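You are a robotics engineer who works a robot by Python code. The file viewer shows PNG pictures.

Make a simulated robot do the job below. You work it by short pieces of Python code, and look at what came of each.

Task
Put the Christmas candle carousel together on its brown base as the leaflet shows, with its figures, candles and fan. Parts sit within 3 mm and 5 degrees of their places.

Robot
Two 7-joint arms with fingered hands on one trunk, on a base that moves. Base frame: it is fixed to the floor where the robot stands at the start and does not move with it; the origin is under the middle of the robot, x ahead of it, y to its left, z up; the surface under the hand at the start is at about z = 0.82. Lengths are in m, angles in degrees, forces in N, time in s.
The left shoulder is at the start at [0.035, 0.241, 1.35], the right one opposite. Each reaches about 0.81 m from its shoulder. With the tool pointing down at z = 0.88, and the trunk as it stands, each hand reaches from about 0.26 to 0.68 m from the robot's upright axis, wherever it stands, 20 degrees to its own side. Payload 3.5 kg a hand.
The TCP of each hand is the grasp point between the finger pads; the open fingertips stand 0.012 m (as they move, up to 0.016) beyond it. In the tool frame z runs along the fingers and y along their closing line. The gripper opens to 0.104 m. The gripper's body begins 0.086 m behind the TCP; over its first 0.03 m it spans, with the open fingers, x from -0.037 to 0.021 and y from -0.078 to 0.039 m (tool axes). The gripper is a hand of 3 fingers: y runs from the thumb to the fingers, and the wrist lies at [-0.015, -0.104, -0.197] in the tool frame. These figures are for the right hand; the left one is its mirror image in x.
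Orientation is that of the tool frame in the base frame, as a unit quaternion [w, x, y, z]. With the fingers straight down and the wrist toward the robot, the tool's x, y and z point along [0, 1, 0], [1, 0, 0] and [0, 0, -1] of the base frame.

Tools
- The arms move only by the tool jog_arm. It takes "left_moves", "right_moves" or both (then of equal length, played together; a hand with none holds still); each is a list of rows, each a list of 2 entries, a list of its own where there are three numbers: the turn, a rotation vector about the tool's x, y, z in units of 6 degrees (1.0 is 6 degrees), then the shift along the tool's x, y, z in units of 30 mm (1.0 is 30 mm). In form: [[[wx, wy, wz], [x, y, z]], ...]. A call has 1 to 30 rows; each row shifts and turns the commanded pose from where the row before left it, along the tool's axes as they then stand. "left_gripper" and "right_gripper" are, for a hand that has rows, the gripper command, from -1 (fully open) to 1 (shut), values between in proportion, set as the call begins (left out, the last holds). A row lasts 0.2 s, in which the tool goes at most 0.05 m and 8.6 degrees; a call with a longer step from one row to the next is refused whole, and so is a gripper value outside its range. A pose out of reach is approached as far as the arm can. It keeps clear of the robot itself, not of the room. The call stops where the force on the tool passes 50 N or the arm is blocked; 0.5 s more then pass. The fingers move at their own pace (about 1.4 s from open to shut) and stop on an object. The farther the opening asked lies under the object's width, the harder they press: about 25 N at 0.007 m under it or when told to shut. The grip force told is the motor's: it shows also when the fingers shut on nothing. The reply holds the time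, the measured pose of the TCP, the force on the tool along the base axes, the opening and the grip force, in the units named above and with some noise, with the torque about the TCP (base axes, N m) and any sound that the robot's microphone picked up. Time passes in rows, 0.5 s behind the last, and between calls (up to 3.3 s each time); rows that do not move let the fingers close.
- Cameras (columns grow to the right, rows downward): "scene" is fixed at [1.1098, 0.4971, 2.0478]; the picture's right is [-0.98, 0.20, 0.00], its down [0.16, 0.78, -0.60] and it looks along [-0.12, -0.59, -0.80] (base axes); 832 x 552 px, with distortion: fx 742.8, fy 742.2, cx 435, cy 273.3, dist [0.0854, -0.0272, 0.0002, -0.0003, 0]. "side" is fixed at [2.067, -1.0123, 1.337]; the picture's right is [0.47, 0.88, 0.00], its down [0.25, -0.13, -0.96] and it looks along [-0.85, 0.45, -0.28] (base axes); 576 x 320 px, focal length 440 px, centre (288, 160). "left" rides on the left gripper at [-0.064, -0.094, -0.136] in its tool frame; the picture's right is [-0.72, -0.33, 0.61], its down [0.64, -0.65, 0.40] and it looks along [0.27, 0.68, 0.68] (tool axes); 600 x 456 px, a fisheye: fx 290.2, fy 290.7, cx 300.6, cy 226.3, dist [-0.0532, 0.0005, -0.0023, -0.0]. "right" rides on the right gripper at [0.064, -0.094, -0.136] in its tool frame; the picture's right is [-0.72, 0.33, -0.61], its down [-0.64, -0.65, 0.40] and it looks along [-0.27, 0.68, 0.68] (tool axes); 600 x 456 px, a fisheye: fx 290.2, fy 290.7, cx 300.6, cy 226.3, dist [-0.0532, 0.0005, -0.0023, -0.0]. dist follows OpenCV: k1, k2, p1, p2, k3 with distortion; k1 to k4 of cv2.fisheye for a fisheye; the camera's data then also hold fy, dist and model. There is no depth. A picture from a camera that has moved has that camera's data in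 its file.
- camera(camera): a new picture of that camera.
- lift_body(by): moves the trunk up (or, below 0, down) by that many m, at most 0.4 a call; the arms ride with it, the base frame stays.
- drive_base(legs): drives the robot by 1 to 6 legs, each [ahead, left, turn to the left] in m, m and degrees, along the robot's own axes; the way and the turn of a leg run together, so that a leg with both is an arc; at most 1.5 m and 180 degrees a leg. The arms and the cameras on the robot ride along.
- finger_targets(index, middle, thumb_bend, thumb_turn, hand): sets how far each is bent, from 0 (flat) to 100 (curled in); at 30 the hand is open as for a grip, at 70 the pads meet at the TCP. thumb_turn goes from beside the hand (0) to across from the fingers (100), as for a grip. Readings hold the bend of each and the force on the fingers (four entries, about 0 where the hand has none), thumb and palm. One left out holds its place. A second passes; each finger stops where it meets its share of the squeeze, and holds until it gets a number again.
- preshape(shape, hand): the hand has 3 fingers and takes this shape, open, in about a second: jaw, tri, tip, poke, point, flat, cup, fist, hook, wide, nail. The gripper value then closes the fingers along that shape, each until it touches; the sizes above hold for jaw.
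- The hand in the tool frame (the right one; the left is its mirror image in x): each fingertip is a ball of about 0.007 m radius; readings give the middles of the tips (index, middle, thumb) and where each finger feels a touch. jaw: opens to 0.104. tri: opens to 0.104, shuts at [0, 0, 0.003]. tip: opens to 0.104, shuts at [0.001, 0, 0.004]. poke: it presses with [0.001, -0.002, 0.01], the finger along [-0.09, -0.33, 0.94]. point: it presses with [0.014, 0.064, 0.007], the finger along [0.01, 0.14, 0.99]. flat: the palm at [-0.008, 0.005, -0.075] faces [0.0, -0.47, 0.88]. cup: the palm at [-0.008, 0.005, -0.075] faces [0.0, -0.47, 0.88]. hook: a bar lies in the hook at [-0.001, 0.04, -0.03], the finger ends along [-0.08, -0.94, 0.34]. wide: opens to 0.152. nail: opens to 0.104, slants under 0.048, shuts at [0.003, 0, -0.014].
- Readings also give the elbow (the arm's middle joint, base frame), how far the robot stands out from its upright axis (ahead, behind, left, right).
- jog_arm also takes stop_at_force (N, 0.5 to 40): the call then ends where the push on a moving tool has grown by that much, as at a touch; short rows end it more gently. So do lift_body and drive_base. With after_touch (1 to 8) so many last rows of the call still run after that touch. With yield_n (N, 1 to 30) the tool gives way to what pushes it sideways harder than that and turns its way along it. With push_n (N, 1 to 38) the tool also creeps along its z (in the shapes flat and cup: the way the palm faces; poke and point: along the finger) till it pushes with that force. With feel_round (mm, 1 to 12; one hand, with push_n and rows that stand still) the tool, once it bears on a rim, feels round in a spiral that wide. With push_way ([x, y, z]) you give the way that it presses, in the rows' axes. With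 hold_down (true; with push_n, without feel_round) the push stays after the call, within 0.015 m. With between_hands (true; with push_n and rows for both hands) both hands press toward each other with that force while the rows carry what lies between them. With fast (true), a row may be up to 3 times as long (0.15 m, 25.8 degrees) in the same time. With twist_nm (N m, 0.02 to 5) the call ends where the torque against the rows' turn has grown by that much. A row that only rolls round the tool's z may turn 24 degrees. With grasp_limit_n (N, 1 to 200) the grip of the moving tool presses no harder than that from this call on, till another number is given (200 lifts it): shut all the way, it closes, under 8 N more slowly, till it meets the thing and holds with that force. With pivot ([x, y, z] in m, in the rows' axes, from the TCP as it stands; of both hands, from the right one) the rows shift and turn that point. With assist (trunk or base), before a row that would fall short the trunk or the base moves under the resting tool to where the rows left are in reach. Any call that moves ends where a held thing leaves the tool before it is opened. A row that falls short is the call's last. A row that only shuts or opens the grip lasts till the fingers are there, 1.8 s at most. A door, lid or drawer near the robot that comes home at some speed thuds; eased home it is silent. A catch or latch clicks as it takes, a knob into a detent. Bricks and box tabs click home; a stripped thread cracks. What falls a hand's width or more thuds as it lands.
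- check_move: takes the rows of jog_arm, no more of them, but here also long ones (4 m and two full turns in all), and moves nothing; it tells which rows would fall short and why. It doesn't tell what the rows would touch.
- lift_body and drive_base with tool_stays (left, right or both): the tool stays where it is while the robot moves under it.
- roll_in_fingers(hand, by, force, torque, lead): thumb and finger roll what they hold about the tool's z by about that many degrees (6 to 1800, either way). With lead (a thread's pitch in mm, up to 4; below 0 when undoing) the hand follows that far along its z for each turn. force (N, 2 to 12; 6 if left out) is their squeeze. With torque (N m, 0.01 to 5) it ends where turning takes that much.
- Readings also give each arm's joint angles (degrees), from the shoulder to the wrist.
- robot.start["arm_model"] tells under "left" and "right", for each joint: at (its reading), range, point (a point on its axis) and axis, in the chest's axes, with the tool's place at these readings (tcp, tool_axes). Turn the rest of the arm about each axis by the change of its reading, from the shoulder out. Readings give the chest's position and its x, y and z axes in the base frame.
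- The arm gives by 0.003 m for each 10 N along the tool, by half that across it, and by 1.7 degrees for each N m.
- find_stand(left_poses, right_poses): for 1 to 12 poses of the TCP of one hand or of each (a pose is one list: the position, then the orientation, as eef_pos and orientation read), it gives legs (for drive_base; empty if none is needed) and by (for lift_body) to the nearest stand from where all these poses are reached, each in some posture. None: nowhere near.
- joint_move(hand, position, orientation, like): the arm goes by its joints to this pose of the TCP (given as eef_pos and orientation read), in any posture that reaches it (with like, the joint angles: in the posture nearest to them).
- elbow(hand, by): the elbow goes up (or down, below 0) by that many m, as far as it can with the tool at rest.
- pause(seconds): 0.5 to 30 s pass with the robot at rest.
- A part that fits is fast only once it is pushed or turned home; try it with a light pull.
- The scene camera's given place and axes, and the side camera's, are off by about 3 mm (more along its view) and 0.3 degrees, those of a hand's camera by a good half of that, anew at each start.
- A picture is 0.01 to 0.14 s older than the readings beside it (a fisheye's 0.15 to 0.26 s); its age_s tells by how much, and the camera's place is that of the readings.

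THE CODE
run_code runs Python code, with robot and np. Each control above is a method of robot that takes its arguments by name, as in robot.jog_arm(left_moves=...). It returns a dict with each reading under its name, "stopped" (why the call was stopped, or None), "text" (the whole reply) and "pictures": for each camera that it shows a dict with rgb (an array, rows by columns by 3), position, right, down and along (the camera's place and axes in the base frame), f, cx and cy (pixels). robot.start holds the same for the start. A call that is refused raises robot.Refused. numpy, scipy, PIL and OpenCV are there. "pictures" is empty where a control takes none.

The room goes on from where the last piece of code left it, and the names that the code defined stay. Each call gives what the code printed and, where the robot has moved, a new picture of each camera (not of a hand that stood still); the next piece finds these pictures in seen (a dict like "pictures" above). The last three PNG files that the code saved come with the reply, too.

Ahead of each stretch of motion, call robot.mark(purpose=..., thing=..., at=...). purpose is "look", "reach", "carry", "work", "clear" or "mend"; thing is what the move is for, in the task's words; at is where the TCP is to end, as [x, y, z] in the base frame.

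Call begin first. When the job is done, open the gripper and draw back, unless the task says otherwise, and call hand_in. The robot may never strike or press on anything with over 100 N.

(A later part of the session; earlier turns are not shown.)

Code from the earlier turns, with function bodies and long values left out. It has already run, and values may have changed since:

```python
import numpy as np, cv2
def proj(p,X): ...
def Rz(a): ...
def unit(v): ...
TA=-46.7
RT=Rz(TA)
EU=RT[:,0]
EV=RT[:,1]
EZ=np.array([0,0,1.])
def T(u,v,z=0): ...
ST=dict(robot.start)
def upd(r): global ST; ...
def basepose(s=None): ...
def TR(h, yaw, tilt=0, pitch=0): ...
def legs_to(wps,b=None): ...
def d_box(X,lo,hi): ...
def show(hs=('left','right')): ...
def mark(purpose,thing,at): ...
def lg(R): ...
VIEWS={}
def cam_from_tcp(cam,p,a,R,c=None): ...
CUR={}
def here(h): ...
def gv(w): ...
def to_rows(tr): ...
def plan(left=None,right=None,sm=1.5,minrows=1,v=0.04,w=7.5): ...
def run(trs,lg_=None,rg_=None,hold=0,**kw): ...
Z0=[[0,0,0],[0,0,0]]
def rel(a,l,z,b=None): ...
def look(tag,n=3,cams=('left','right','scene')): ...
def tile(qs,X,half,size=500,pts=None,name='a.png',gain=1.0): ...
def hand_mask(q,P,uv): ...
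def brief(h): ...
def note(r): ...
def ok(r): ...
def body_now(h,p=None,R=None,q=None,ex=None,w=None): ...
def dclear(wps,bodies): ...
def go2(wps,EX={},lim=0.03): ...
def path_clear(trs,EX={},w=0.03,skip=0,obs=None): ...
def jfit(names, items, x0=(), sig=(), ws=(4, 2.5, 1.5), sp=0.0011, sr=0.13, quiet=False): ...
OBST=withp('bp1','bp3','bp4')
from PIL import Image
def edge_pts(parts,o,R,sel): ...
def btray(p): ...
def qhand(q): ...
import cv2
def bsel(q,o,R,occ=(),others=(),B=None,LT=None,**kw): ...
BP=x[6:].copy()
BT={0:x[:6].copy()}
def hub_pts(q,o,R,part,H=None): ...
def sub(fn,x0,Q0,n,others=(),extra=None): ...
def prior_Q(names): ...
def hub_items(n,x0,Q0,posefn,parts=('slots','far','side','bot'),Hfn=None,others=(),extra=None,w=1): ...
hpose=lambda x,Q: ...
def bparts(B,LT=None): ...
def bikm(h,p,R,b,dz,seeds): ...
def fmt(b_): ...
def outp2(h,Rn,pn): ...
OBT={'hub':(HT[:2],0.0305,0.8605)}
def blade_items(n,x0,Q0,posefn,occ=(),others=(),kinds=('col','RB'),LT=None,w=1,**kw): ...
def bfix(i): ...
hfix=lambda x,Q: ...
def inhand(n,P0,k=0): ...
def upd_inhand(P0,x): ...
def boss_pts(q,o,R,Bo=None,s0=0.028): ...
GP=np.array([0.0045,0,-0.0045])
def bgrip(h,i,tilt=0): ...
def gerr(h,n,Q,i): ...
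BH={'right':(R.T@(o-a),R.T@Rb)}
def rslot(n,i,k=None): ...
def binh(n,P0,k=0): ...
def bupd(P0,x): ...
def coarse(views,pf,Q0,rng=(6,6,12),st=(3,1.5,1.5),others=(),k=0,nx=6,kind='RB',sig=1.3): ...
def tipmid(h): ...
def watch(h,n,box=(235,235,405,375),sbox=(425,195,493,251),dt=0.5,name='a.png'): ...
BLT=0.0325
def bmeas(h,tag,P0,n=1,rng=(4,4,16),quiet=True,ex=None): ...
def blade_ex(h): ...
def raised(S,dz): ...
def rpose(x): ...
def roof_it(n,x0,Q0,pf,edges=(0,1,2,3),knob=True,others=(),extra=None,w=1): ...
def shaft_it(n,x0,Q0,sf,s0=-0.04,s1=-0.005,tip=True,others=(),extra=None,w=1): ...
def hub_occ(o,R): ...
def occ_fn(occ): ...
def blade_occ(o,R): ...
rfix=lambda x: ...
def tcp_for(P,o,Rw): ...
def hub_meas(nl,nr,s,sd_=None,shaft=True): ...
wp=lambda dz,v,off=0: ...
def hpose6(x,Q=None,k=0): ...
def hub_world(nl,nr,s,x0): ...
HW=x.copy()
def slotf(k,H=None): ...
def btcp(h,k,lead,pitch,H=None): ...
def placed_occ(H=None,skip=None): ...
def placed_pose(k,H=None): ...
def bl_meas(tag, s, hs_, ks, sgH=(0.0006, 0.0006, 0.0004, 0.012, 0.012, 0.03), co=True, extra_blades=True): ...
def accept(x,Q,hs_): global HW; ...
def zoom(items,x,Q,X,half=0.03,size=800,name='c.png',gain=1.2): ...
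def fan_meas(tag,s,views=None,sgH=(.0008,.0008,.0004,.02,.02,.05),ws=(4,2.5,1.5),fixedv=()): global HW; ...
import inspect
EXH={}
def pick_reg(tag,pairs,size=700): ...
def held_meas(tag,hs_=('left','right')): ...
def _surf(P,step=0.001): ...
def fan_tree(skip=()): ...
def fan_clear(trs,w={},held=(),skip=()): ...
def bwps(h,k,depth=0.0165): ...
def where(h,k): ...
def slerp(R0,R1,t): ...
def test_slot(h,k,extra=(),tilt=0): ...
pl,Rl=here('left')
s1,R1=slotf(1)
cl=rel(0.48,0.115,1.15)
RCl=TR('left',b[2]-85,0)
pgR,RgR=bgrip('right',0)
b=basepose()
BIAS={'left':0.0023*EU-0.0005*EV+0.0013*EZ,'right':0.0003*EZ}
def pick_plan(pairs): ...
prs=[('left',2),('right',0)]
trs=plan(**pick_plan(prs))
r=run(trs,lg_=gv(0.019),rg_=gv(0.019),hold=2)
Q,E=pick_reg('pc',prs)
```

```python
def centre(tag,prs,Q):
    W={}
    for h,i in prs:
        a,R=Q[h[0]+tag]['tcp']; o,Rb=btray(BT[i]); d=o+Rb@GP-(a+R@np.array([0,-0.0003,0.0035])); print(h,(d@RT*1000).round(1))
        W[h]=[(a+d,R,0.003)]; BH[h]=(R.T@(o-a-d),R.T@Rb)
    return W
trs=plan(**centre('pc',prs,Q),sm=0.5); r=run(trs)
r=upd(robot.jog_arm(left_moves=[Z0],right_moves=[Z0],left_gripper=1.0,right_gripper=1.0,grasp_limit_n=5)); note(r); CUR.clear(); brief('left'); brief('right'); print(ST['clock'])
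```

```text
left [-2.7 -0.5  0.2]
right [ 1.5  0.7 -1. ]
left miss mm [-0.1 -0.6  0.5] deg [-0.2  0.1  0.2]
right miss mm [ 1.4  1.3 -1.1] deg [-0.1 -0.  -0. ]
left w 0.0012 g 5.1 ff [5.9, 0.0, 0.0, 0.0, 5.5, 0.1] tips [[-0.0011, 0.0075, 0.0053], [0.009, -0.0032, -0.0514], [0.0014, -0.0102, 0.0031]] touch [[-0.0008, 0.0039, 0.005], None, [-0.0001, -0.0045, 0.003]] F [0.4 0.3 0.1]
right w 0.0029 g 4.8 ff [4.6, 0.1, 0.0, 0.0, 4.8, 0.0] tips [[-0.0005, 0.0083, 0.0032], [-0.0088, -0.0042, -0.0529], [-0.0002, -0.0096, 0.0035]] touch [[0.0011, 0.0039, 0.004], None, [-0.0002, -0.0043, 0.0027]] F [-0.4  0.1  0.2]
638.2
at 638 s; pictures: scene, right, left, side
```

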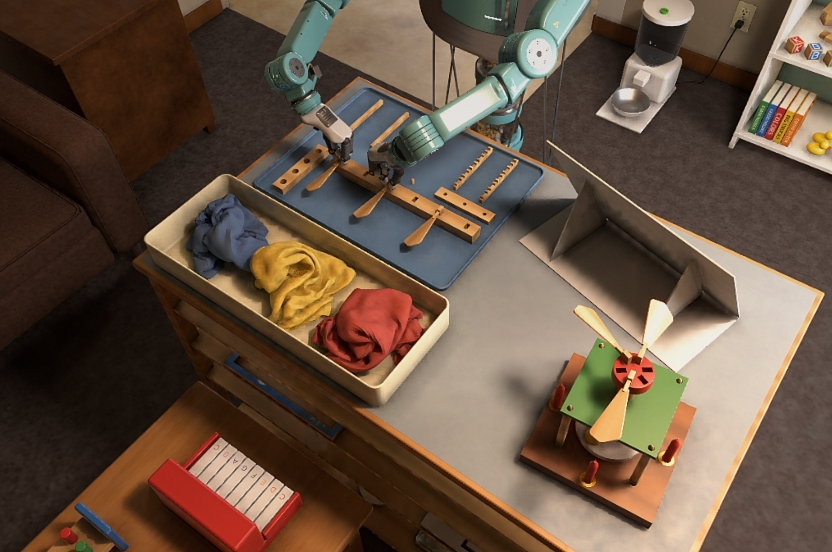

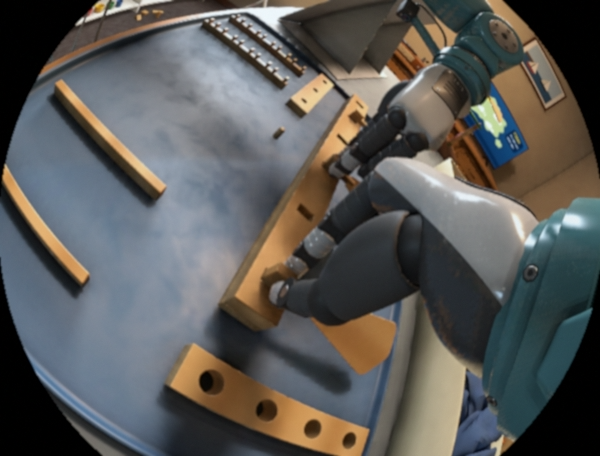

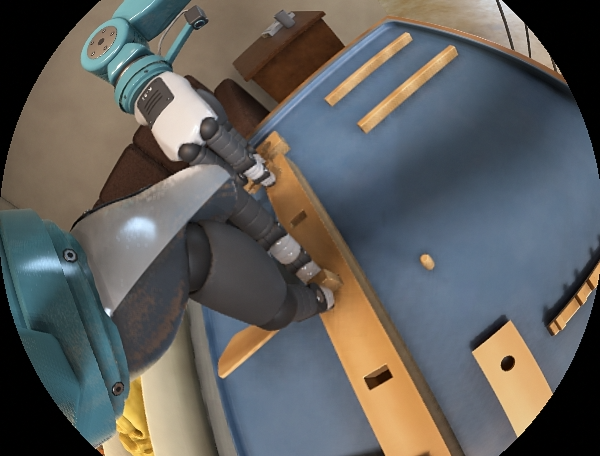

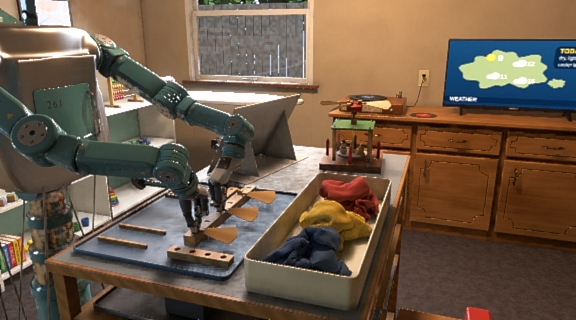

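```python
W={}
b=basepose()
for h,l in(('left',0.11),('right',-0.11)):
    a,R=here(h); W[h]=[(a+0.02*EZ,R,0.005),(a+0.05*EZ,R,0.015),(rel(0.49,l,0.962),R,0.025)]
    EXH[h]=blade_ex(h)
trs=plan(**W); path_clear(trs,EXH,w=0.008,obs={k:v for k,v in OBT.items() if k in('tab4',)})
mark('carry','blades',btcp('left',0,(0.007,0,-0.0145),2)[0])
r=run(trs,hold=2); show(); brief('left'); brief('right')
PP=held_meas('f1')
```

```text
left ik 0.0000 margin 26 j2 [ 51  25 -40  84  77 -86 -53] table:14 table:15 table:20 table:25 table:30 table:37 table:50 bin:60 bin:74 leaf:85 leaf:80 leaf:73 leaf:72
right ik 0.0000 margin 29 j6 [ 50  24 -39  85  75 -86 -51] table:12 table:14 table:18 table:22 table:27 table:33 table:44 bin:56 bin:67 table:82 table:94 table:105 table:109
hands 0.043
left miss mm [ 0.2 -0.6  1.8] deg [0. 0. 0.]
right miss mm [ 0.7 -1.2 -0.9] deg [ 0.1 -0.  -0. ]
t 641.1 stop None base [ 0.929 -0.271 90.8  ] chest z 1.2698
left [0.8124 0.2167 0.9638] y [ 1.    -0.002  0.002] z [ 0.002 -0.001 -1.   ] w 0.0013 g 5.1 F [0.4 0.3 0.3] q [ 52  25 -40  84  77 -86 -52]
right [1.0328 0.2193 0.9611] y [-1.     0.002  0.002] z [-0.002  0.001 -1.   ] w 0.0019 g 5.1 F [-0.2 -0.2  0.3] q [ 50  24 -38  86  74 -87 -50]
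left w 0.0013 g 5.1 ff [5.6, 0.1, 0.0, 0.0, 5.6, 0.1] tips [[-0.0011, 0.0075, 0.0053], [0.0087, -0.0023, -0.0566], [0.0014, -0.0102, 0.0031]] touch [[-0.0007, 0.0025, 0.0053], None, [0.0, -0.0047, 0.0025]] F [-0.3 -0.2  0.1]
right w 0.0019 g 5.1 ff [4.8, 0.0, 0.0, 0.1, 4.8, 0.0] tips [[0.001, 0.0101, 0.0051], [-0.0093, -0.0043, -0.0565], [-0.0002, -0.0096, 0.0035]] touch [[0.0013, 0.0037, 0.0044], None, [0.0002, -0.0043, 0.0029]] F [ 0.2  0.  -0.1]
641.1 rpy [-0.2  3.4 -0.2] pinch pt [-0.3 -0.8  2.9] front foot [ 0.6 -0.7 31. ] [[-0.0011, 0.0075, 0.0053], [0.0014, -0.0102, 0.0031]] 5.6
tile lf1 (np.int64(183), np.int64(198)) 3.153
641.1 rpy [-1.6  3.4  1.1] pinch pt [ 0.9 -0.8  1.5] front foot [ 0.  -1.6 29.6] [[0.001, 0.0101, 0.0051], [-0.0002, -0.0096, 0.0035]] 4.8
tile rf1 (np.int64(200), np.int64(194)) 3.182
at 641 s; pictures: scene, right, left, side, a.png
```

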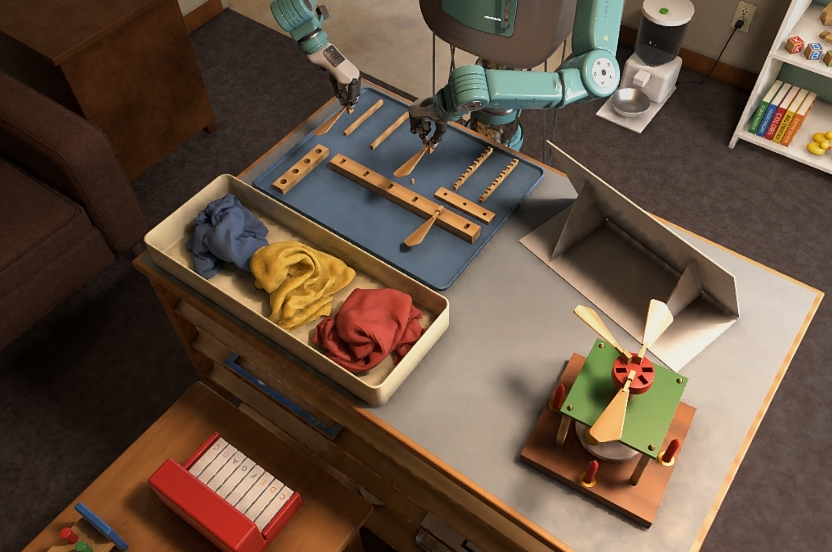

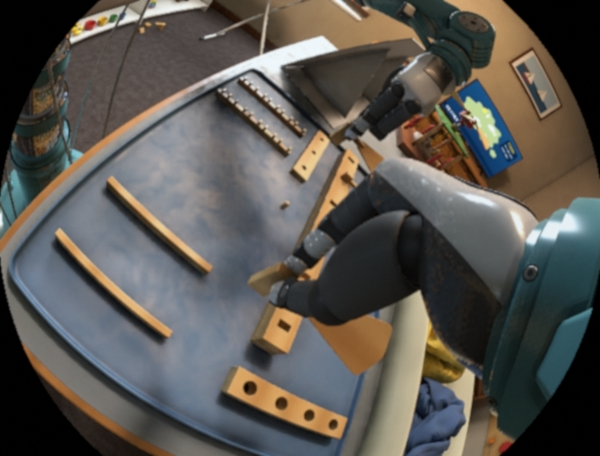

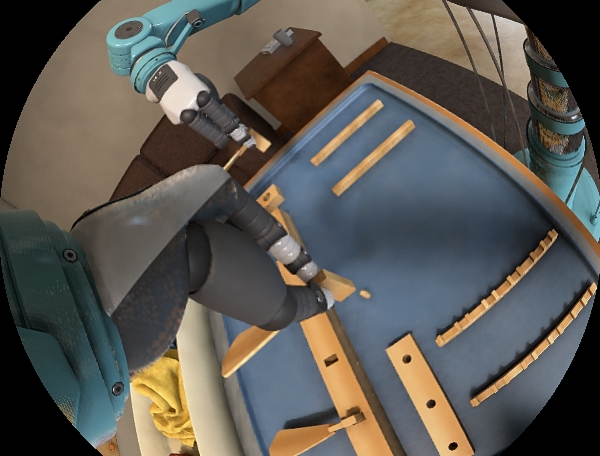

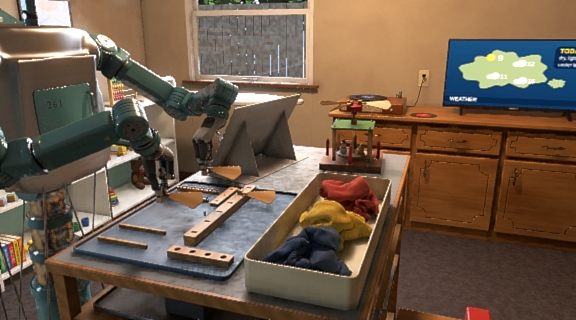

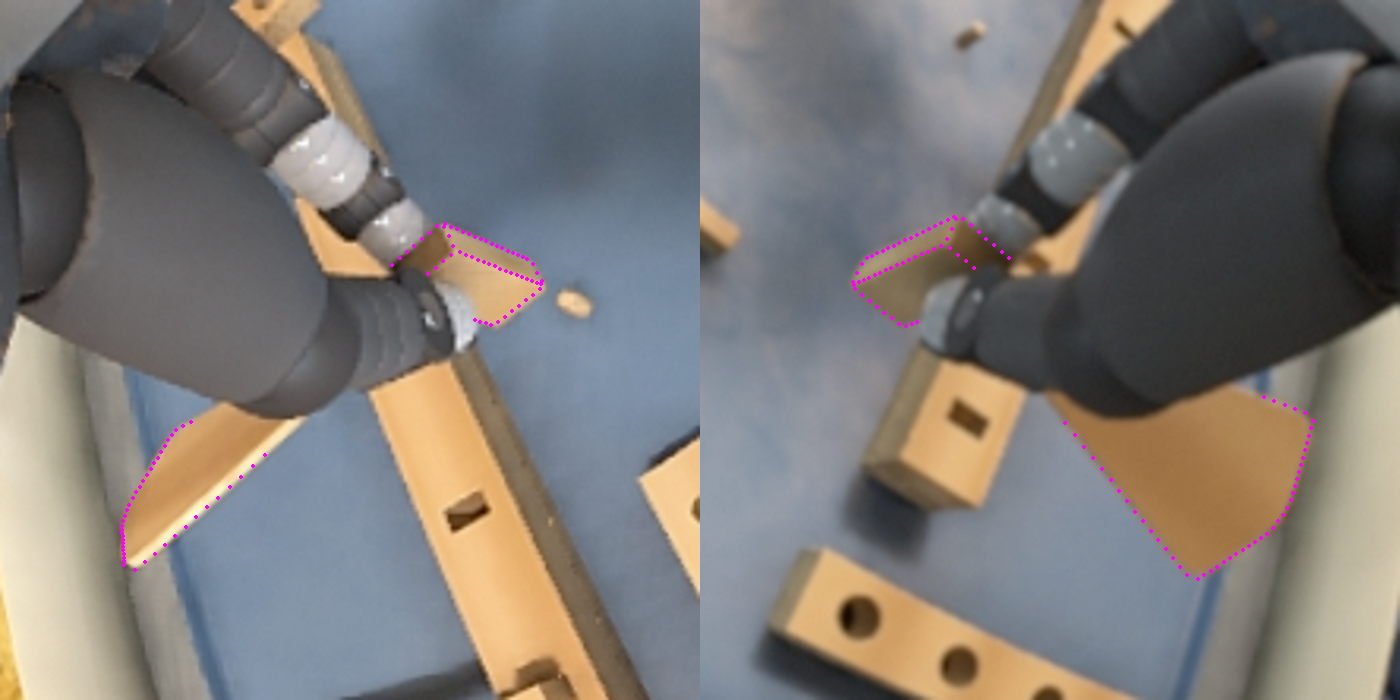

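```python
BH.update(PP); REM=[4]
for h in BH: EXH[h]=blade_ex(h)
r=upd(robot.lift_body(by=0.195)); CUR.clear(); note(r); ok(r); show()
bod={h:body_now(h,ex=EXH[h]) for h in('left','right')}
for w in ([(-0.17,-0.38,85),(-0.36,0.56,0),(-0.14,1.0,-54.5)],[(-0.17,-0.38,85),(-0.38,0.58,0),(-0.14,1.0,-54.5)],[(-0.17,-0.38,85),(-0.40,0.62,-5),(-0.15,0.995,-53)]): print(dclear(w,bod),legs_to(w))
for bb in((-0.14,1.0,-54.5),(-0.15,0.995,-53),(-0.17,1.02,-53),(-0.13,0.975,-53),(-0.13,1.02,-53),(-0.18,0.975,-53)):
    print(bb,round(d_box(np.r_[bb[:2],0],[0,0,0],[1.19,.745,1])-0.25,3),[fmt(bikm(h,*btcp(h,k,ld_,pt),bb,0.115,[ST[h+'_joint angles'],[35,5,-49,90,0,-80,50]])) for h,k in(('left',0),('right',3)) for ld_,pt in(((0.006,0,0.004),9),((0.007,0,-0.016),1))])
```

```text
t 644.1 stop None base [ 0.929 -0.271 90.8  ] chest z 1.4649
left [0.8132 0.2175 1.1567] y [ 1.    -0.004  0.002] z [ 0.002 -0.001 -1.   ] w 0.0013 g 4.8 F [-0.5 -0.1 -0.3] q [ 50  20 -37  75  74 -88 -58]
right [1.0309 0.2197 1.1556] y [-1.     0.002  0.001] z [-0.001 -0.002 -1.   ] w 0.0019 g 4.8 F [0.1 0.3 0. ] q [ 49  21 -38  77  74 -87 -55]
{'base': 0.021, 'lleaf': 0.041, 'lcar': 0.04, 'rleaf': 0.041, 'rcar': 0.04} [[-0.1492, 1.0948, -5.8], [0.5435, 0.9019, -85.0], [-0.0061, 0.5109, -54.5]]
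{'base': 0.021, 'lleaf': 0.041, 'lcar': 0.04, 'rleaf': 0.041, 'rcar': 0.04} [[-0.1492, 1.0948, -5.8], [0.5421, 0.9329, -85.0], [0.0219, 0.502, -54.5]]
{'base': 0.021, 'lleaf': 0.041, 'lcar': 0.04, 'rleaf': 0.041, 'rcar': 0.04} [[-0.1492, 1.0948, -5.8], [0.5183, 1.0151, -90.0], [0.038, 0.4626, -48.0]]
(-0.14, 1.0, -54.5) 0.041 ['25/2', '22/2', '22/2', '18/2']
(-0.15, 0.995, -53) 0.042 ['25/2', '21/2', '22/2', '18/2']
(-0.17, 1.02, -53) 0.073 ['21/2', '17/2', '19/2', '14/2']
(-0.13, 0.975, -53) 0.014 ['27/2', '23/2', '25/2', '22/2']
(-0.13, 1.02, -53) 0.054 ['20/2', '15/2', '26/2', '22/2']
(-0.18, 0.975, -53) 0.042 ['30/2', '26/2', '17/2', '12/2']
at 644 s; pictures: scene, right, left, side
```

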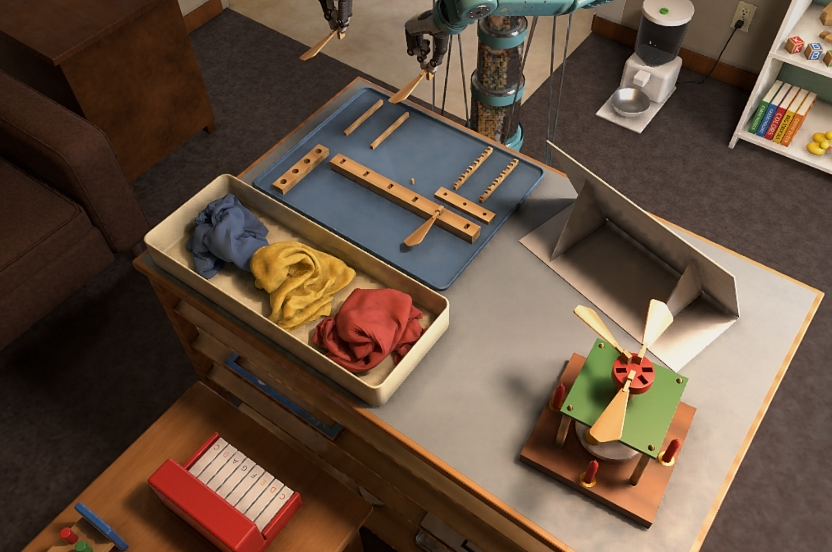

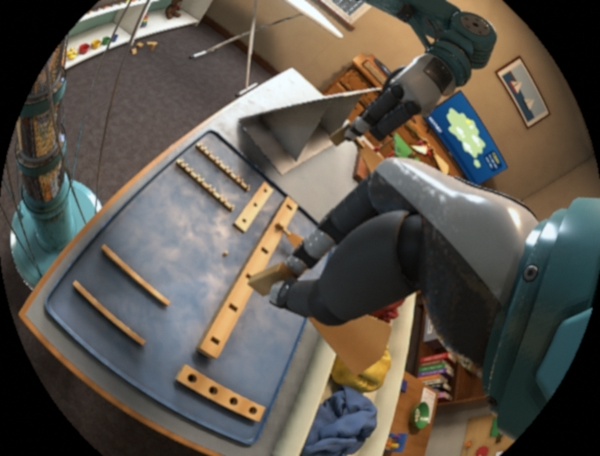

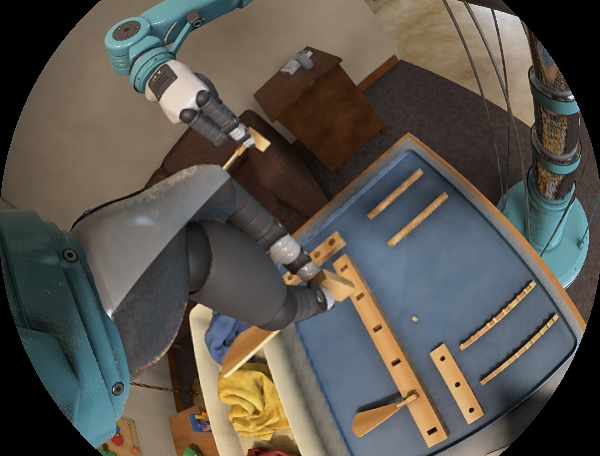

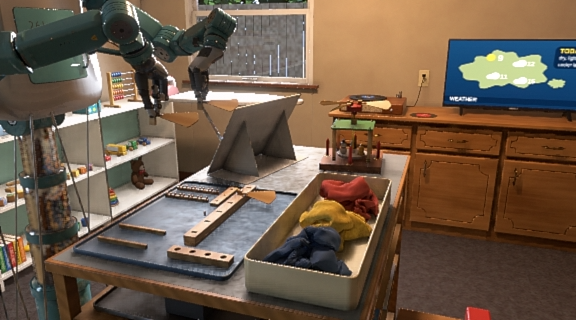

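```python
r=go2([(-0.17,-0.38,85),(-0.40,0.60,-3),(-0.152,1.005,-53.5)],EXH); show(); brief('left'); brief('right'); b=basepose()
print(round(d_box(np.r_[b[:2],0],[0,0,0],[1.19,.745,1])-0.25,3),[fmt(bikm(h,*btcp(h,k,ld_,pt),b,0.115,[ST[h+'_joint angles'],[35,5,-49,90,0,-80,50]])) for h,k in(('left',0),('right',3)) for ld_,pt in(((0.006,0,0.004),9),((0.007,0,-0.016),1))])
PP=held_meas('f2')
```

```text
{'base': 0.021, 'lleaf': 0.041, 'lcar': 0.04, 'rleaf': 0.041, 'rcar': 0.04}
{'cut short': 'leg 2'}
base [ -0.176   1.024 -52.3  ]
t 658.0 stop None base [ -0.176   1.024 -52.3  ] chest z 1.4645
left [0.2147 0.6999 1.1555] y [-0.806 -0.592  0.002] z [-0.002  0.    -1.   ] w 0.0012 g 4.9 F [0.3 0.4 0.5] q [ 50  20 -37  75  74 -88 -58]
right [0.0386 0.5672 1.1572] y [ 0.806  0.592 -0.   ] z [-0.002  0.002 -1.   ] w 0.0033 g 4.8 F [ 0.4  0.3 -0.5] q [ 49  21 -38  77  74 -87 -55]
left w 0.0012 g 4.9 ff [5.3, 0.0, 0.0, 0.0, 5.3, 0.0] tips [[-0.0011, 0.0082, 0.005], [0.0087, -0.0023, -0.0566], [0.0014, -0.0102, 0.0031]] touch [[-0.0009, 0.0044, 0.0044], None, [0.0001, -0.0041, 0.0031]] F [0.3 0.4 0.5]
right w 0.0033 g 4.8 ff [4.9, 0.1, 0.1, 0.1, 4.9, 0.0] tips [[0.0009, 0.0073, 0.0043], [-0.0093, -0.0024, -0.0571], [-0.0003, -0.0109, 0.0034]] touch [[0.0009, 0.0035, 0.0039], None, [-0.0003, -0.0045, 0.0025]] F [ 0.4  0.3 -0.5]
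0.08 ['20/2', '15/2', '19/2', '14/2']
658.0 rpy [-0.1  2.9 -3.8] pinch pt [-0.2 -2.1  1.1] front foot [ 0.9 -1.9 29.2] [[-0.0011, 0.0082, 0.005], [0.0014, -0.0102, 0.0031]] 5.3
tile lf2 (np.int64(180), np.int64(197)) 3.125
658.0 rpy [-0.2  2.9  3. ] pinch pt [ 1.2 -1.9  0.3] front foot [ 0.1 -1.9 28.4] [[0.0009, 0.0073, 0.0043], [-0.0003, -0.0109, 0.0034]] 4.9
tile rf2 (np.int64(201), np.int64(193)) 3.182
at 658 s; pictures: scene, right, left, side, a.png
```

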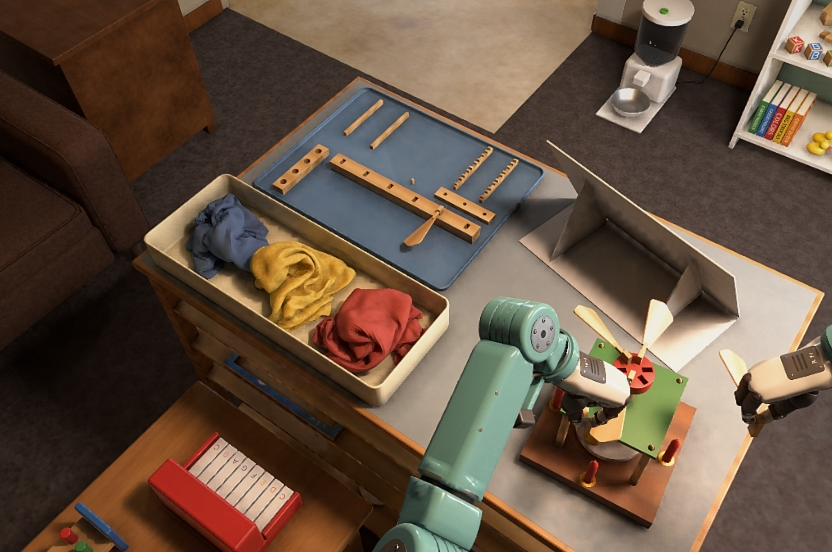

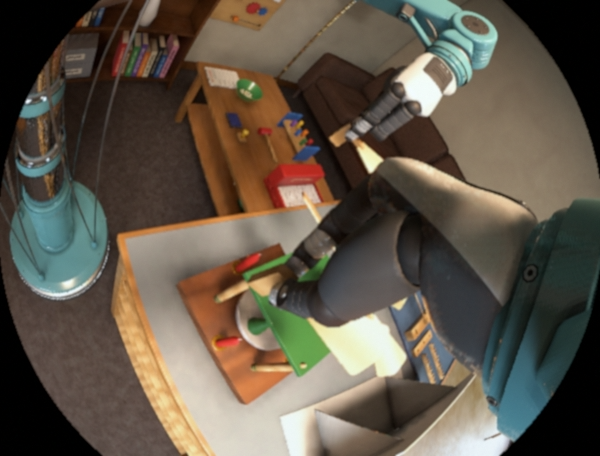

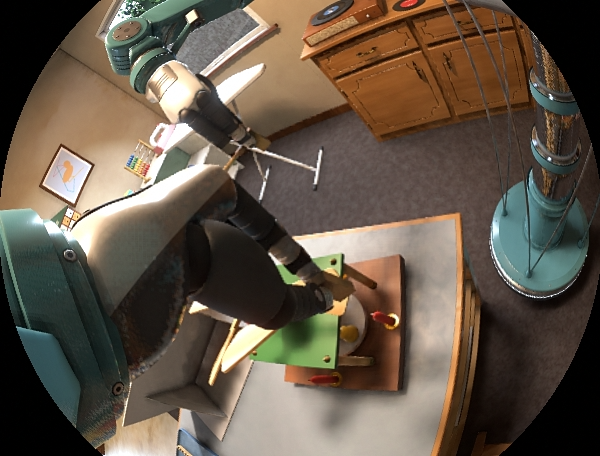

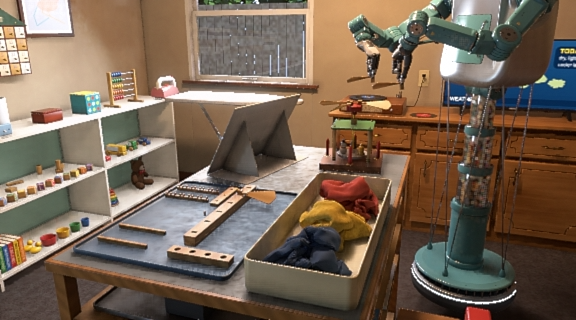

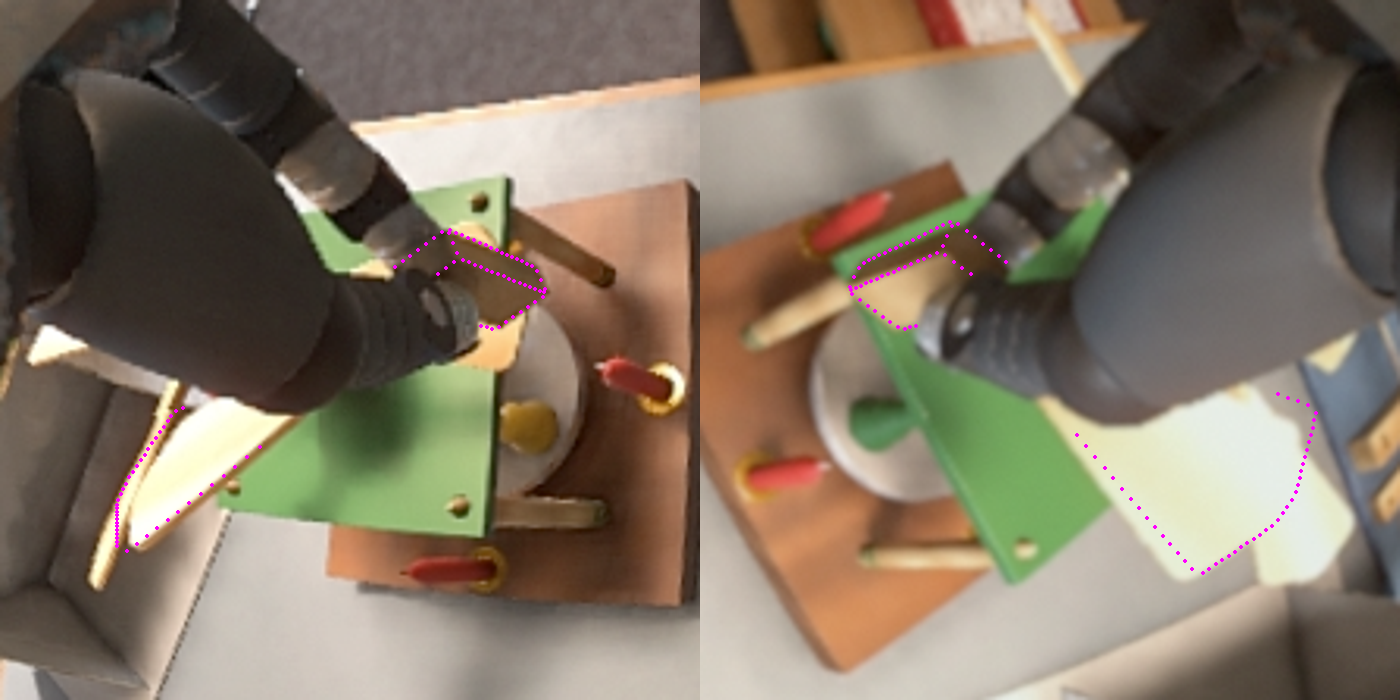

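```python
r=go2([(-0.138,0.99,-53.5)],EXH); show(); b=basepose()
print(round(d_box(np.r_[b[:2],0],[0,0,0],[1.19,.745,1])-0.25,3),[fmt(bikm(h,*btcp(h,k,ld_,pt),b,0.115,[ST[h+'_joint angles'],[35,5,-49,90,0,-80,50]])) for h,k in(('left',0),('right',3)) for ld_,pt in(((0.006,0,0.004),9),((0.007,0,-0.016),1))])
PP=held_meas('f3')
```

```text
{'base': 0.031, 'lcar': 0.038, 'rcar': 0.042}
base [ -0.128   0.982 -54.   ]
t 659.5 stop None base [ -0.128   0.982 -54.   ] chest z 1.465
left [0.2431 0.6584 1.1577] y [-0.818 -0.575  0.002] z [-0.002  0.    -1.   ] w 0.0011 g 4.9 F [-0.1  0.5 -0.3] q [ 50  20 -37  75  74 -88 -58]
right [0.0647 0.5301 1.1576] y [0.818 0.575 0.   ] z [ 0.  0. -1.] w 0.0033 g 4.8 F [-0.5  0.6 -0.1] q [ 49  21 -38  77  74 -87 -55]
0.019 ['27/2', '23/2', '24/2', '21/2']
659.5 rpy [ 5.3  4.5 -3.2] pinch pt [ 0.2 -1.1  1.7] front foot [ 0.6 -3.7 29.7] [[-0.0011, 0.0082, 0.005], [0.0014, -0.0102, 0.0031]] 5.4
tile lf3 (np.int64(182), np.int64(198)) 3.153
659.5 rpy [ 1.1  0.3 -2.4] pinch pt [ 1.1 -2.7 -0.3] front foot [-1.3 -2.3 27.7] [[0.0009, 0.0073, 0.0043], [-0.0003, -0.0109, 0.0034]] 4.9
tile rf3 (np.int64(201), np.int64(196)) 3.153
at 660 s; pictures: scene, right, left, side, a.png
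```

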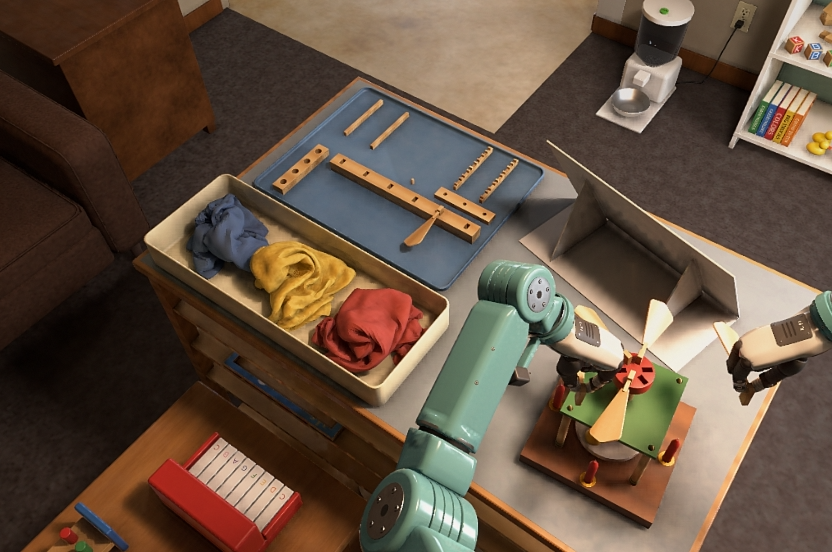

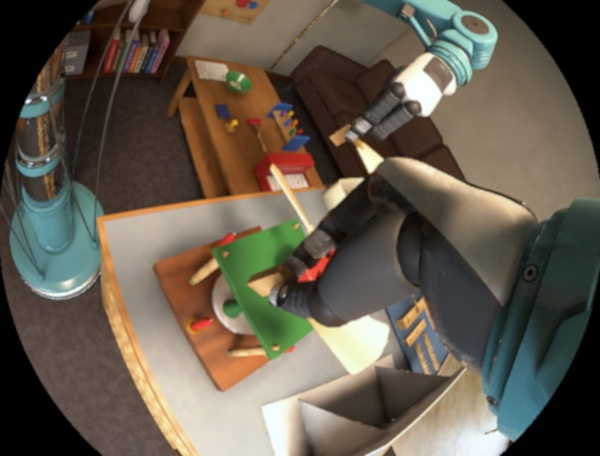

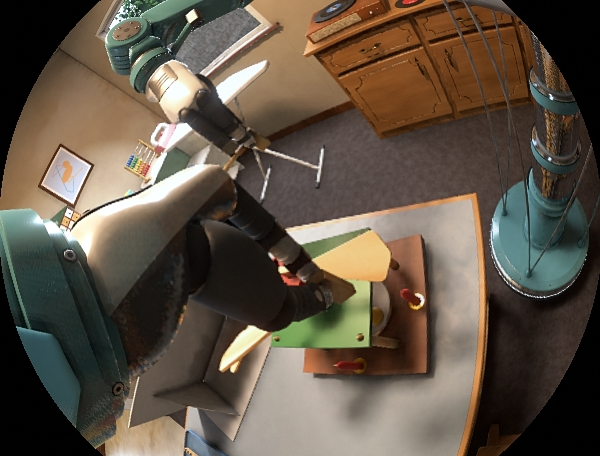

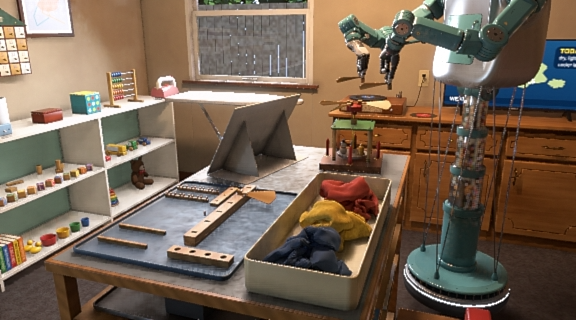

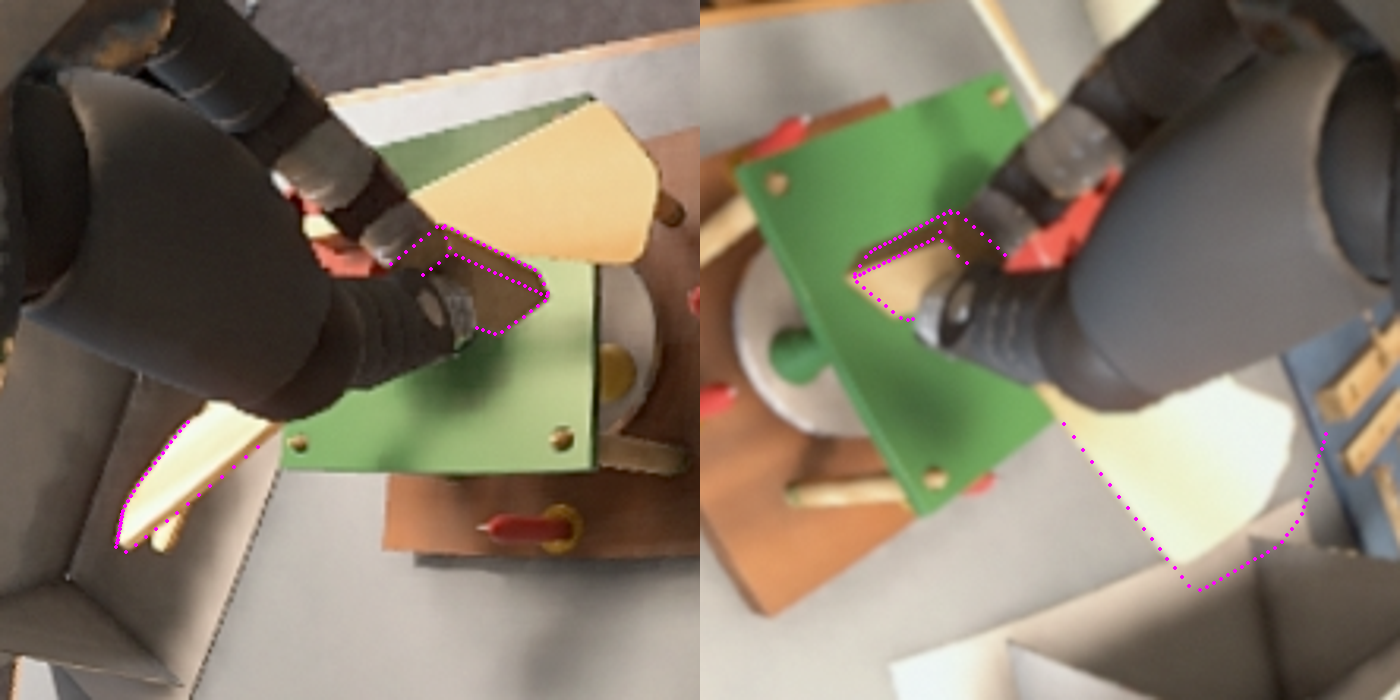

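```python
import itertools
def coarse2(v_,pf,Q0,rng=(6,8,6),st=(3,1,1),k=0,nx=6,others=()):
    x0=np.zeros(nx); q=Q0[v_]; sel=bsel(q,*pf(x0,Q0),(),others,step=0.003); im=cv2.GaussianBlur(q['rgb'].astype(np.float32),(0,0),1.0); best=(-1,None,None)
    for r3 in itertools.product(*[np.arange(-a_,a_+.01,s_) for a_,s_ in zip(rng,st)]):
        x=x0.copy(); x[k+3:k+6]=np.radians(r3); P,N,Tn=edge_pts(bparts(BP),*pf(x,Q0),sel); uv=proj(q,P); n=proj(q,P+1e-4*N)-uv; n/=np.linalg.norm(n,axis=1)[:,None]+1e-12
        g=lambda u:cv2.remap(im,u[None,:,0].astype(np.float32),u[None,:,1].astype(np.float32),cv2.INTER_LINEAR)[0]
        sc=np.clip(np.linalg.norm(g(uv-1.3*n)-g(uv+1.3*n),axis=1),0,45).mean()
        if sc>best[0]: best=(sc,x,r3)
    print('coarse2',round(float(best[0]),1),best[2]); return best[1]
def rep(h,P):
    Rn=TR(h,180 if h=='right' else 0,0).T@Rz(TA+90); print(h,'rpy',np.degrees(lg(Rn.T@P[1])).round(1),'pinch pt',((P[0]+P[1]@GP)*1000).round(1),'front foot',((P[0]+P[1]@np.array([0.007,0,-BLT]))*1000).round(1))
def held2(tag,hs_=('left','right'),co=True):
    names=['l'+tag,'r'+tag]; Q0=prior_Q(names); ot=list(Q0.values()); pfs={h:binh(h[0]+tag,BH[h],6*i) for i,h in enumerate(hs_)}; x=np.zeros(6*len(hs_)); Q=Q0
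    if co:
        for i,h in enumerate(hs_): x[6*i:6*i+6]=coarse2(h[0]+tag,pfs[h],Q0,k=6*i,nx=len(x))[6*i:6*i+6]
    for ws in((3,2),(1.8,1.3)):
        items=[]
        for h in hs_:
            for v_ in names: items+=blade_items(v_,x,Q,pfs[h],(),ot,kinds=('col','col'),step=0.002 if v_[0]==h[0] else 0.003)
        x,Q=jfit(names,items,x,np.tile([.0005]*3+[.05]*3,len(hs_)),ws=ws,quiet=ws[0]>2)
    PP={h:bupd(BH[h],x[6*i:6*i+6]) for i,h in enumerate(hs_)}; ts=[]
    for h in hs_: rep(h,PP[h])
    for v_ in names:
        row=[]
        for h in hs_:
            q=Q[v_]; o,Rb=pfs[h](x,Q); tile([q],o+Rb@np.array([0.04,0,-0.01]),0.08,480,np.vstack([it[2](x,q,Q)[0] for it in items if it[0]==v_]),'a.png',1.1); row.append(np.array(Image.open('a.png')))
        ts.append(np.hstack(row))
    Image.fromarray(np.hstack(ts)).save('a.png'); return PP
qs=look('f4',3); s=qs[2]
PP=held2('f4')
```

```text
coarse2 36.3 (np.float64(6.0), np.float64(2.0), np.float64(-4.0))
coarse2 40.0 (np.float64(0.0), np.float64(1.0), np.float64(0.0))
jfit ['52/60', '37/40', '27/35', '7/8', '28/37', '3/5', '54/59', '43/49']
  lf4 [-0.5 -0.1  0.4] [0.   0.05 0.08] sd [0.9 0.8 0.8]
  rf4 [ 0.5  0.1 -0.4] [ 0.02  0.05 -0.07] sd [0.9 0.8 0.8]
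  x [ 0.0009  0.0008 -0.      0.1312  0.031  -0.0741 -0.0006 -0.0007 -0.      0.0164  0.0292  0.0095] sd [0.0001 0.0002 0.0003 0.0041 0.003  0.0034 0.0001 0.0002 0.0003 0.0056 0.0025 0.002 ]
left rpy [ 7.2  5.1 -4.6] pinch pt [0.7 0.  2.9] front foot [ 0.8 -3.4 30.8]
right rpy [-0.6  5.   1.6] pinch pt [ 0.3 -1.5  1.5] front foot [ 0.3 -1.8 29.6]
tile lf4 (np.int64(176), np.int64(208)) 2.243
tile lf4 (np.int64(169), np.int64(99)) 3.81
tile rf4 (np.int64(303), np.int64(93)) 3.75
tile rf4 (np.int64(213), np.int64(206)) 2.264
at 660 s; pictures: a.png
```

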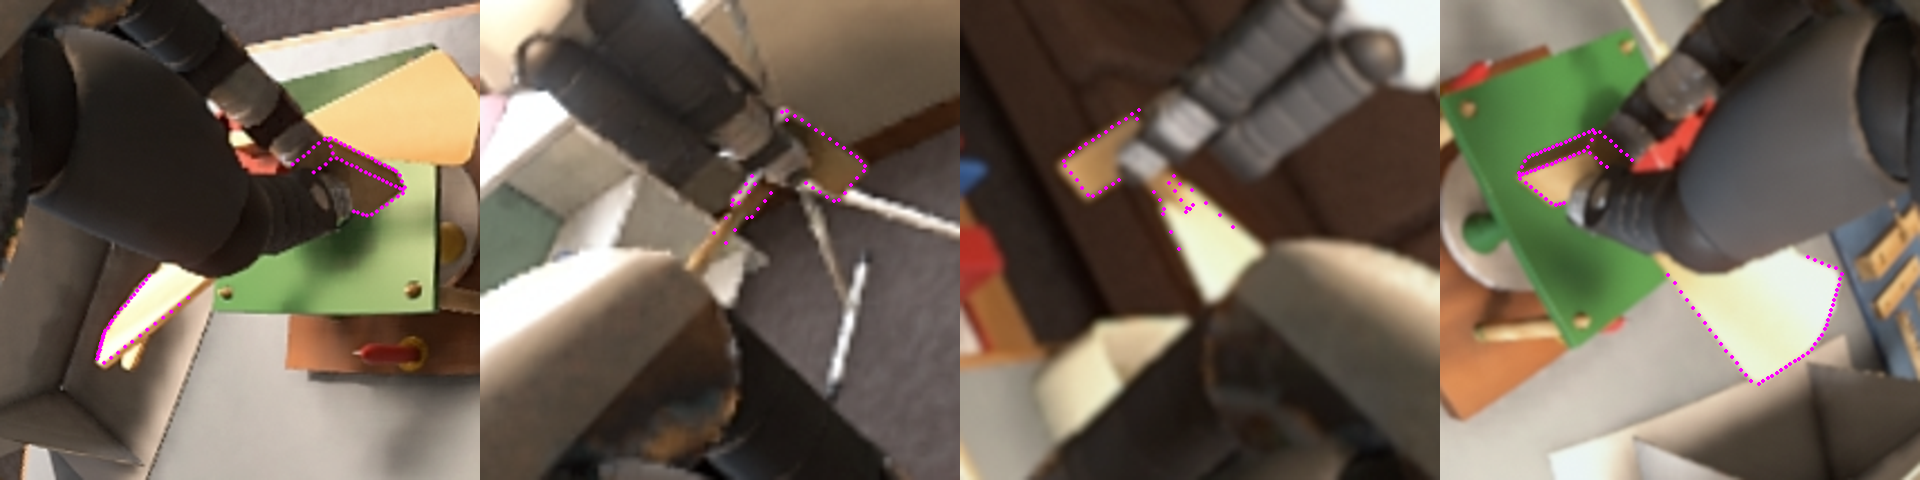

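```python
BH.update(PP)
for h in BH: EXH[h]=blade_ex(h)
OBST.pop('fan',None)
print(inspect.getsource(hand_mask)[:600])
def view_opts(g,h,k,cands,held=True):
    b=basepose(); ph,Rh=btcp(h,k,(0.006,0,0.004),9); so,Rk=slotf(k); vh=VIEWS[h[0]+'f4']; qh=cam_from_tcp(h,vh['p'],ph,Rh); d0=unit(so-qh['position']); Sh=body_now(h,ph,Rh,None,EXH.get(h),0.004); t=fan_tree(); sg=1 if g=='left' else -1
    X=so+np.array([[x_,y_,z_] for x_ in(-0.008,0.008) for y_ in(-0.005,0.005) for z_ in(0,0.02)])@Rk.T
    for a_,l_,z_,yw in cands:
        p=rel(a_,sg*l_,z_); R=TR(g,b[2]-sg*yw,0); q=cam_from_tcp(g,VIEWS[g[0]+'f4']['p'],p,R); q.update(tcp=(p,R),hand=g,tips=VIEWS[g[0]+'f4']['tips']); uv=proj(q,X); Sg=body_now(g,p,R,None,EXH.get(g) if held else None,0.004)
        c=(np.linalg.norm(Sg[:,None,:3]-Sh[None,:,:3],axis=2)-Sg[:,None,3]-Sh[None,:,3]).min(); d=so-q['position']
        print((a_,l_,z_,yw),fmt(bikm(g,p,R,b,0.115,[ST[g+'_joint angles']])),'hands %.3f fan %.3f'%(c,(t.query(Sg[:,:3])[0]-Sg[:,3]).min()),'uv',uv.min(0).round(),uv.max(0).round(),'dist %.3f ang %.0f'%(np.linalg.norm(d),np.degrees(np.arccos(unit(d)@d0))),'cam',(Rk.T@-d).round(3))
view_opts('right','left',0,[(0.55,0.115,1.14,85),(0.57,0.115,1.13,90),(0.58,0.11,1.125,100),(0.59,0.10,1.125,100),(0.59,0.11,1.12,110),(0.6,0.11,1.12,100)])
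```

```text
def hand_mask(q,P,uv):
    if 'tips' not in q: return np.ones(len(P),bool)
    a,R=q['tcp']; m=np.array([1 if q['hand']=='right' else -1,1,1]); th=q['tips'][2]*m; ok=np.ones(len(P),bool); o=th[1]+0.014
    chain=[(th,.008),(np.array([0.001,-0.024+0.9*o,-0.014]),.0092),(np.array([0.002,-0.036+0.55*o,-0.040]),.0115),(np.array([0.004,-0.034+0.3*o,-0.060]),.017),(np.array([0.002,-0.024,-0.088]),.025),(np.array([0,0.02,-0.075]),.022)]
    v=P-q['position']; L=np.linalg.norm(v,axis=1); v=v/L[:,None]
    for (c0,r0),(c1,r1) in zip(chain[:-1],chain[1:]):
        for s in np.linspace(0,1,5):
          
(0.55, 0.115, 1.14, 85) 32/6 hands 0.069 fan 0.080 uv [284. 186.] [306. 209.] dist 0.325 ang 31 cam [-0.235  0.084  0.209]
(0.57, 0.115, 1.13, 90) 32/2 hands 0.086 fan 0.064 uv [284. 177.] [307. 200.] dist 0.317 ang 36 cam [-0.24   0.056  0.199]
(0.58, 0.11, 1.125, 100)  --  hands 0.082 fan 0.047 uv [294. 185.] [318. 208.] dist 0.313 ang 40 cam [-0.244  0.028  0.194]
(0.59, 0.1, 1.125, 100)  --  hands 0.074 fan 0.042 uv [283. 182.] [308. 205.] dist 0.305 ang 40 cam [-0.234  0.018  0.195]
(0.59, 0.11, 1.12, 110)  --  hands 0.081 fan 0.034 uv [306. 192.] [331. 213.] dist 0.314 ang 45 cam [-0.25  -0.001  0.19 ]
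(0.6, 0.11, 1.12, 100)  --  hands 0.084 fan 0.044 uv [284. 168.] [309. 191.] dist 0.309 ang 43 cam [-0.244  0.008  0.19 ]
at 660 s; pictures: none, as the robot has not moved
```

```python
b=basepose(); ph,Rh=btcp('left',0,(0.006,0,0.0045),9); s0,R0_=slotf(0)
pv,Rv=rel(0.56,-0.10,1.138),TR('right',b[2]+88,0)
trs=plan(left=[(ph+0.035*EZ+0.014*R0_[:,0],Rh),(ph+0.012*EZ+0.003*R0_[:,0],Rh,0.015),(ph,Rh,0.006)],right=[(pv,Rv)])
path_clear(trs,EXH,w=0.004); fan_clear(trs,held=('left','right')); print(len(trs['left']))
print(robot.check_move(left_moves=to_rows(trs['left']),right_moves=to_rows(trs['right']))['text'][:200])
```

```text
left ik 0.0000 margin 20 j2 [ 36  -3 -35  74  -6 -69  44] hub:80 hub:81 hub:85 hub:89 hub:92 hub:90 hub:82 hub:75 hub:68 hub:62 hub:56 hub:50 hub:46 hub:42 hub:38 hub:29 hub:18 hub:10 hub:5 hub:4
right ik 0.0000 margin 28 j6 [ 65   6 -39  33  73 -81 -76] hub:108 hub:108 hub:107 hub:107 hub:106 hub:105 hub:104 hub:104 hub:103 hub:102 hub:101 hub:99 hub:97 hub:95 hub:93 hub:91 hub:89 leaf:87 leaf:84 leaf:83
hands 0.065
left fan 90/74 90/73 87/71 85/69 83/66 81/62 79/59 75/56 71/53 67/48 63/44 60/38 57/34 52/31 48/28 38/19 26/8 19/6 14/5 12/5
right fan 142/109 141/109 139/106 136/104 133/102 130/99 127/97 124/95 121/92 118/90 115/88 112/86 109/83 106/81 104/79 101/77 98/74 96/72 94/70 93/70
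20
every row is in reach
left fingertips at the last pose, as now bent (base frame): [[0.725, -0.017, 1.09], [0.742, -0.002, 1.149], [0.728, 0.002, 1.09]]
right fingertips at the last pose, as now bent (
at 660 s; pictures: scene, side
```

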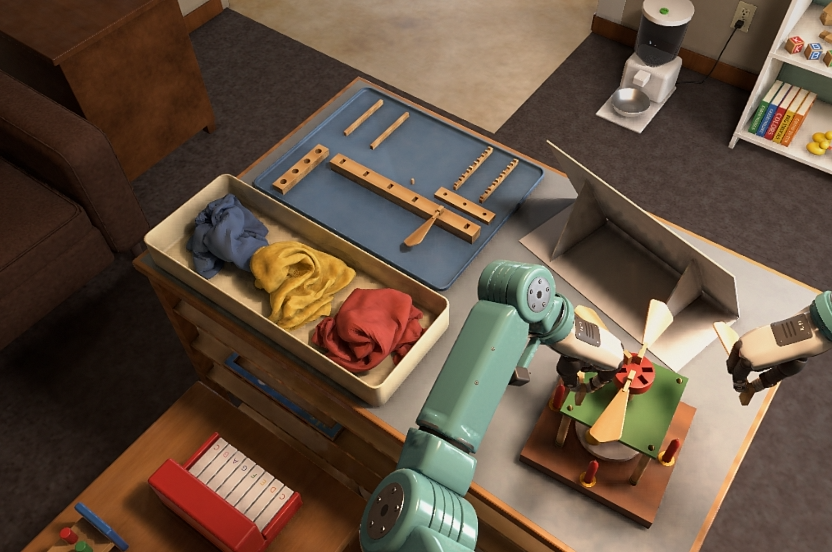

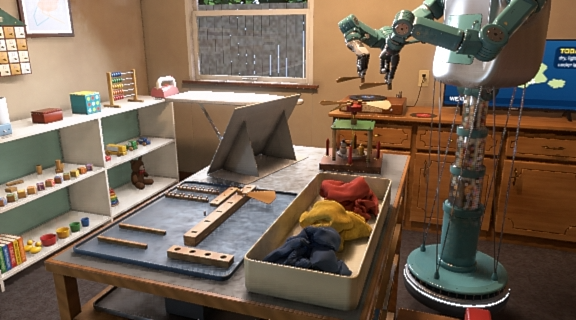

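```python
def reg_roof(tag):
    names=['l'+tag,'r'+tag]; Q0=prior_Q(names); ot=list(Q0.values()); occ=hub_occ(*hpose6(HW))+placed_occ()
    for h in EXH: occ+=blade_occ(*binh(h[0]+tag,BH[h])(np.zeros(6),Q0))
    items=[]
    for v_ in names:
        items+=roof_it(v_,[],Q0,rfix,extra=occ_fn(occ),others=ot,w=1,knob=False)
    x,Q=jfit(names,items); zoom(items,x,Q,T(0.204,0.532,1.0),0.13); return Q
Q=reg_roof('f4')
```

```text
jfit ['24/24', '12/12', '16/16', '24/24', '23/24', '13/13']
  lf4 [ 0.9 -1.8 -1.9] [ 0.1   0.08 -0.07] sd [0.4 0.5 0.6]
  rf4 [ 1.9 -1.5 -1.5] [ 0.02 -0.05  0.11] sd [0.5 0.5 0.5]
tile lf4 (np.int64(214), np.int64(193)) 4.211
tile rf4 (np.int64(200), np.int64(185)) 4.301
at 660 s; pictures: c.png
```

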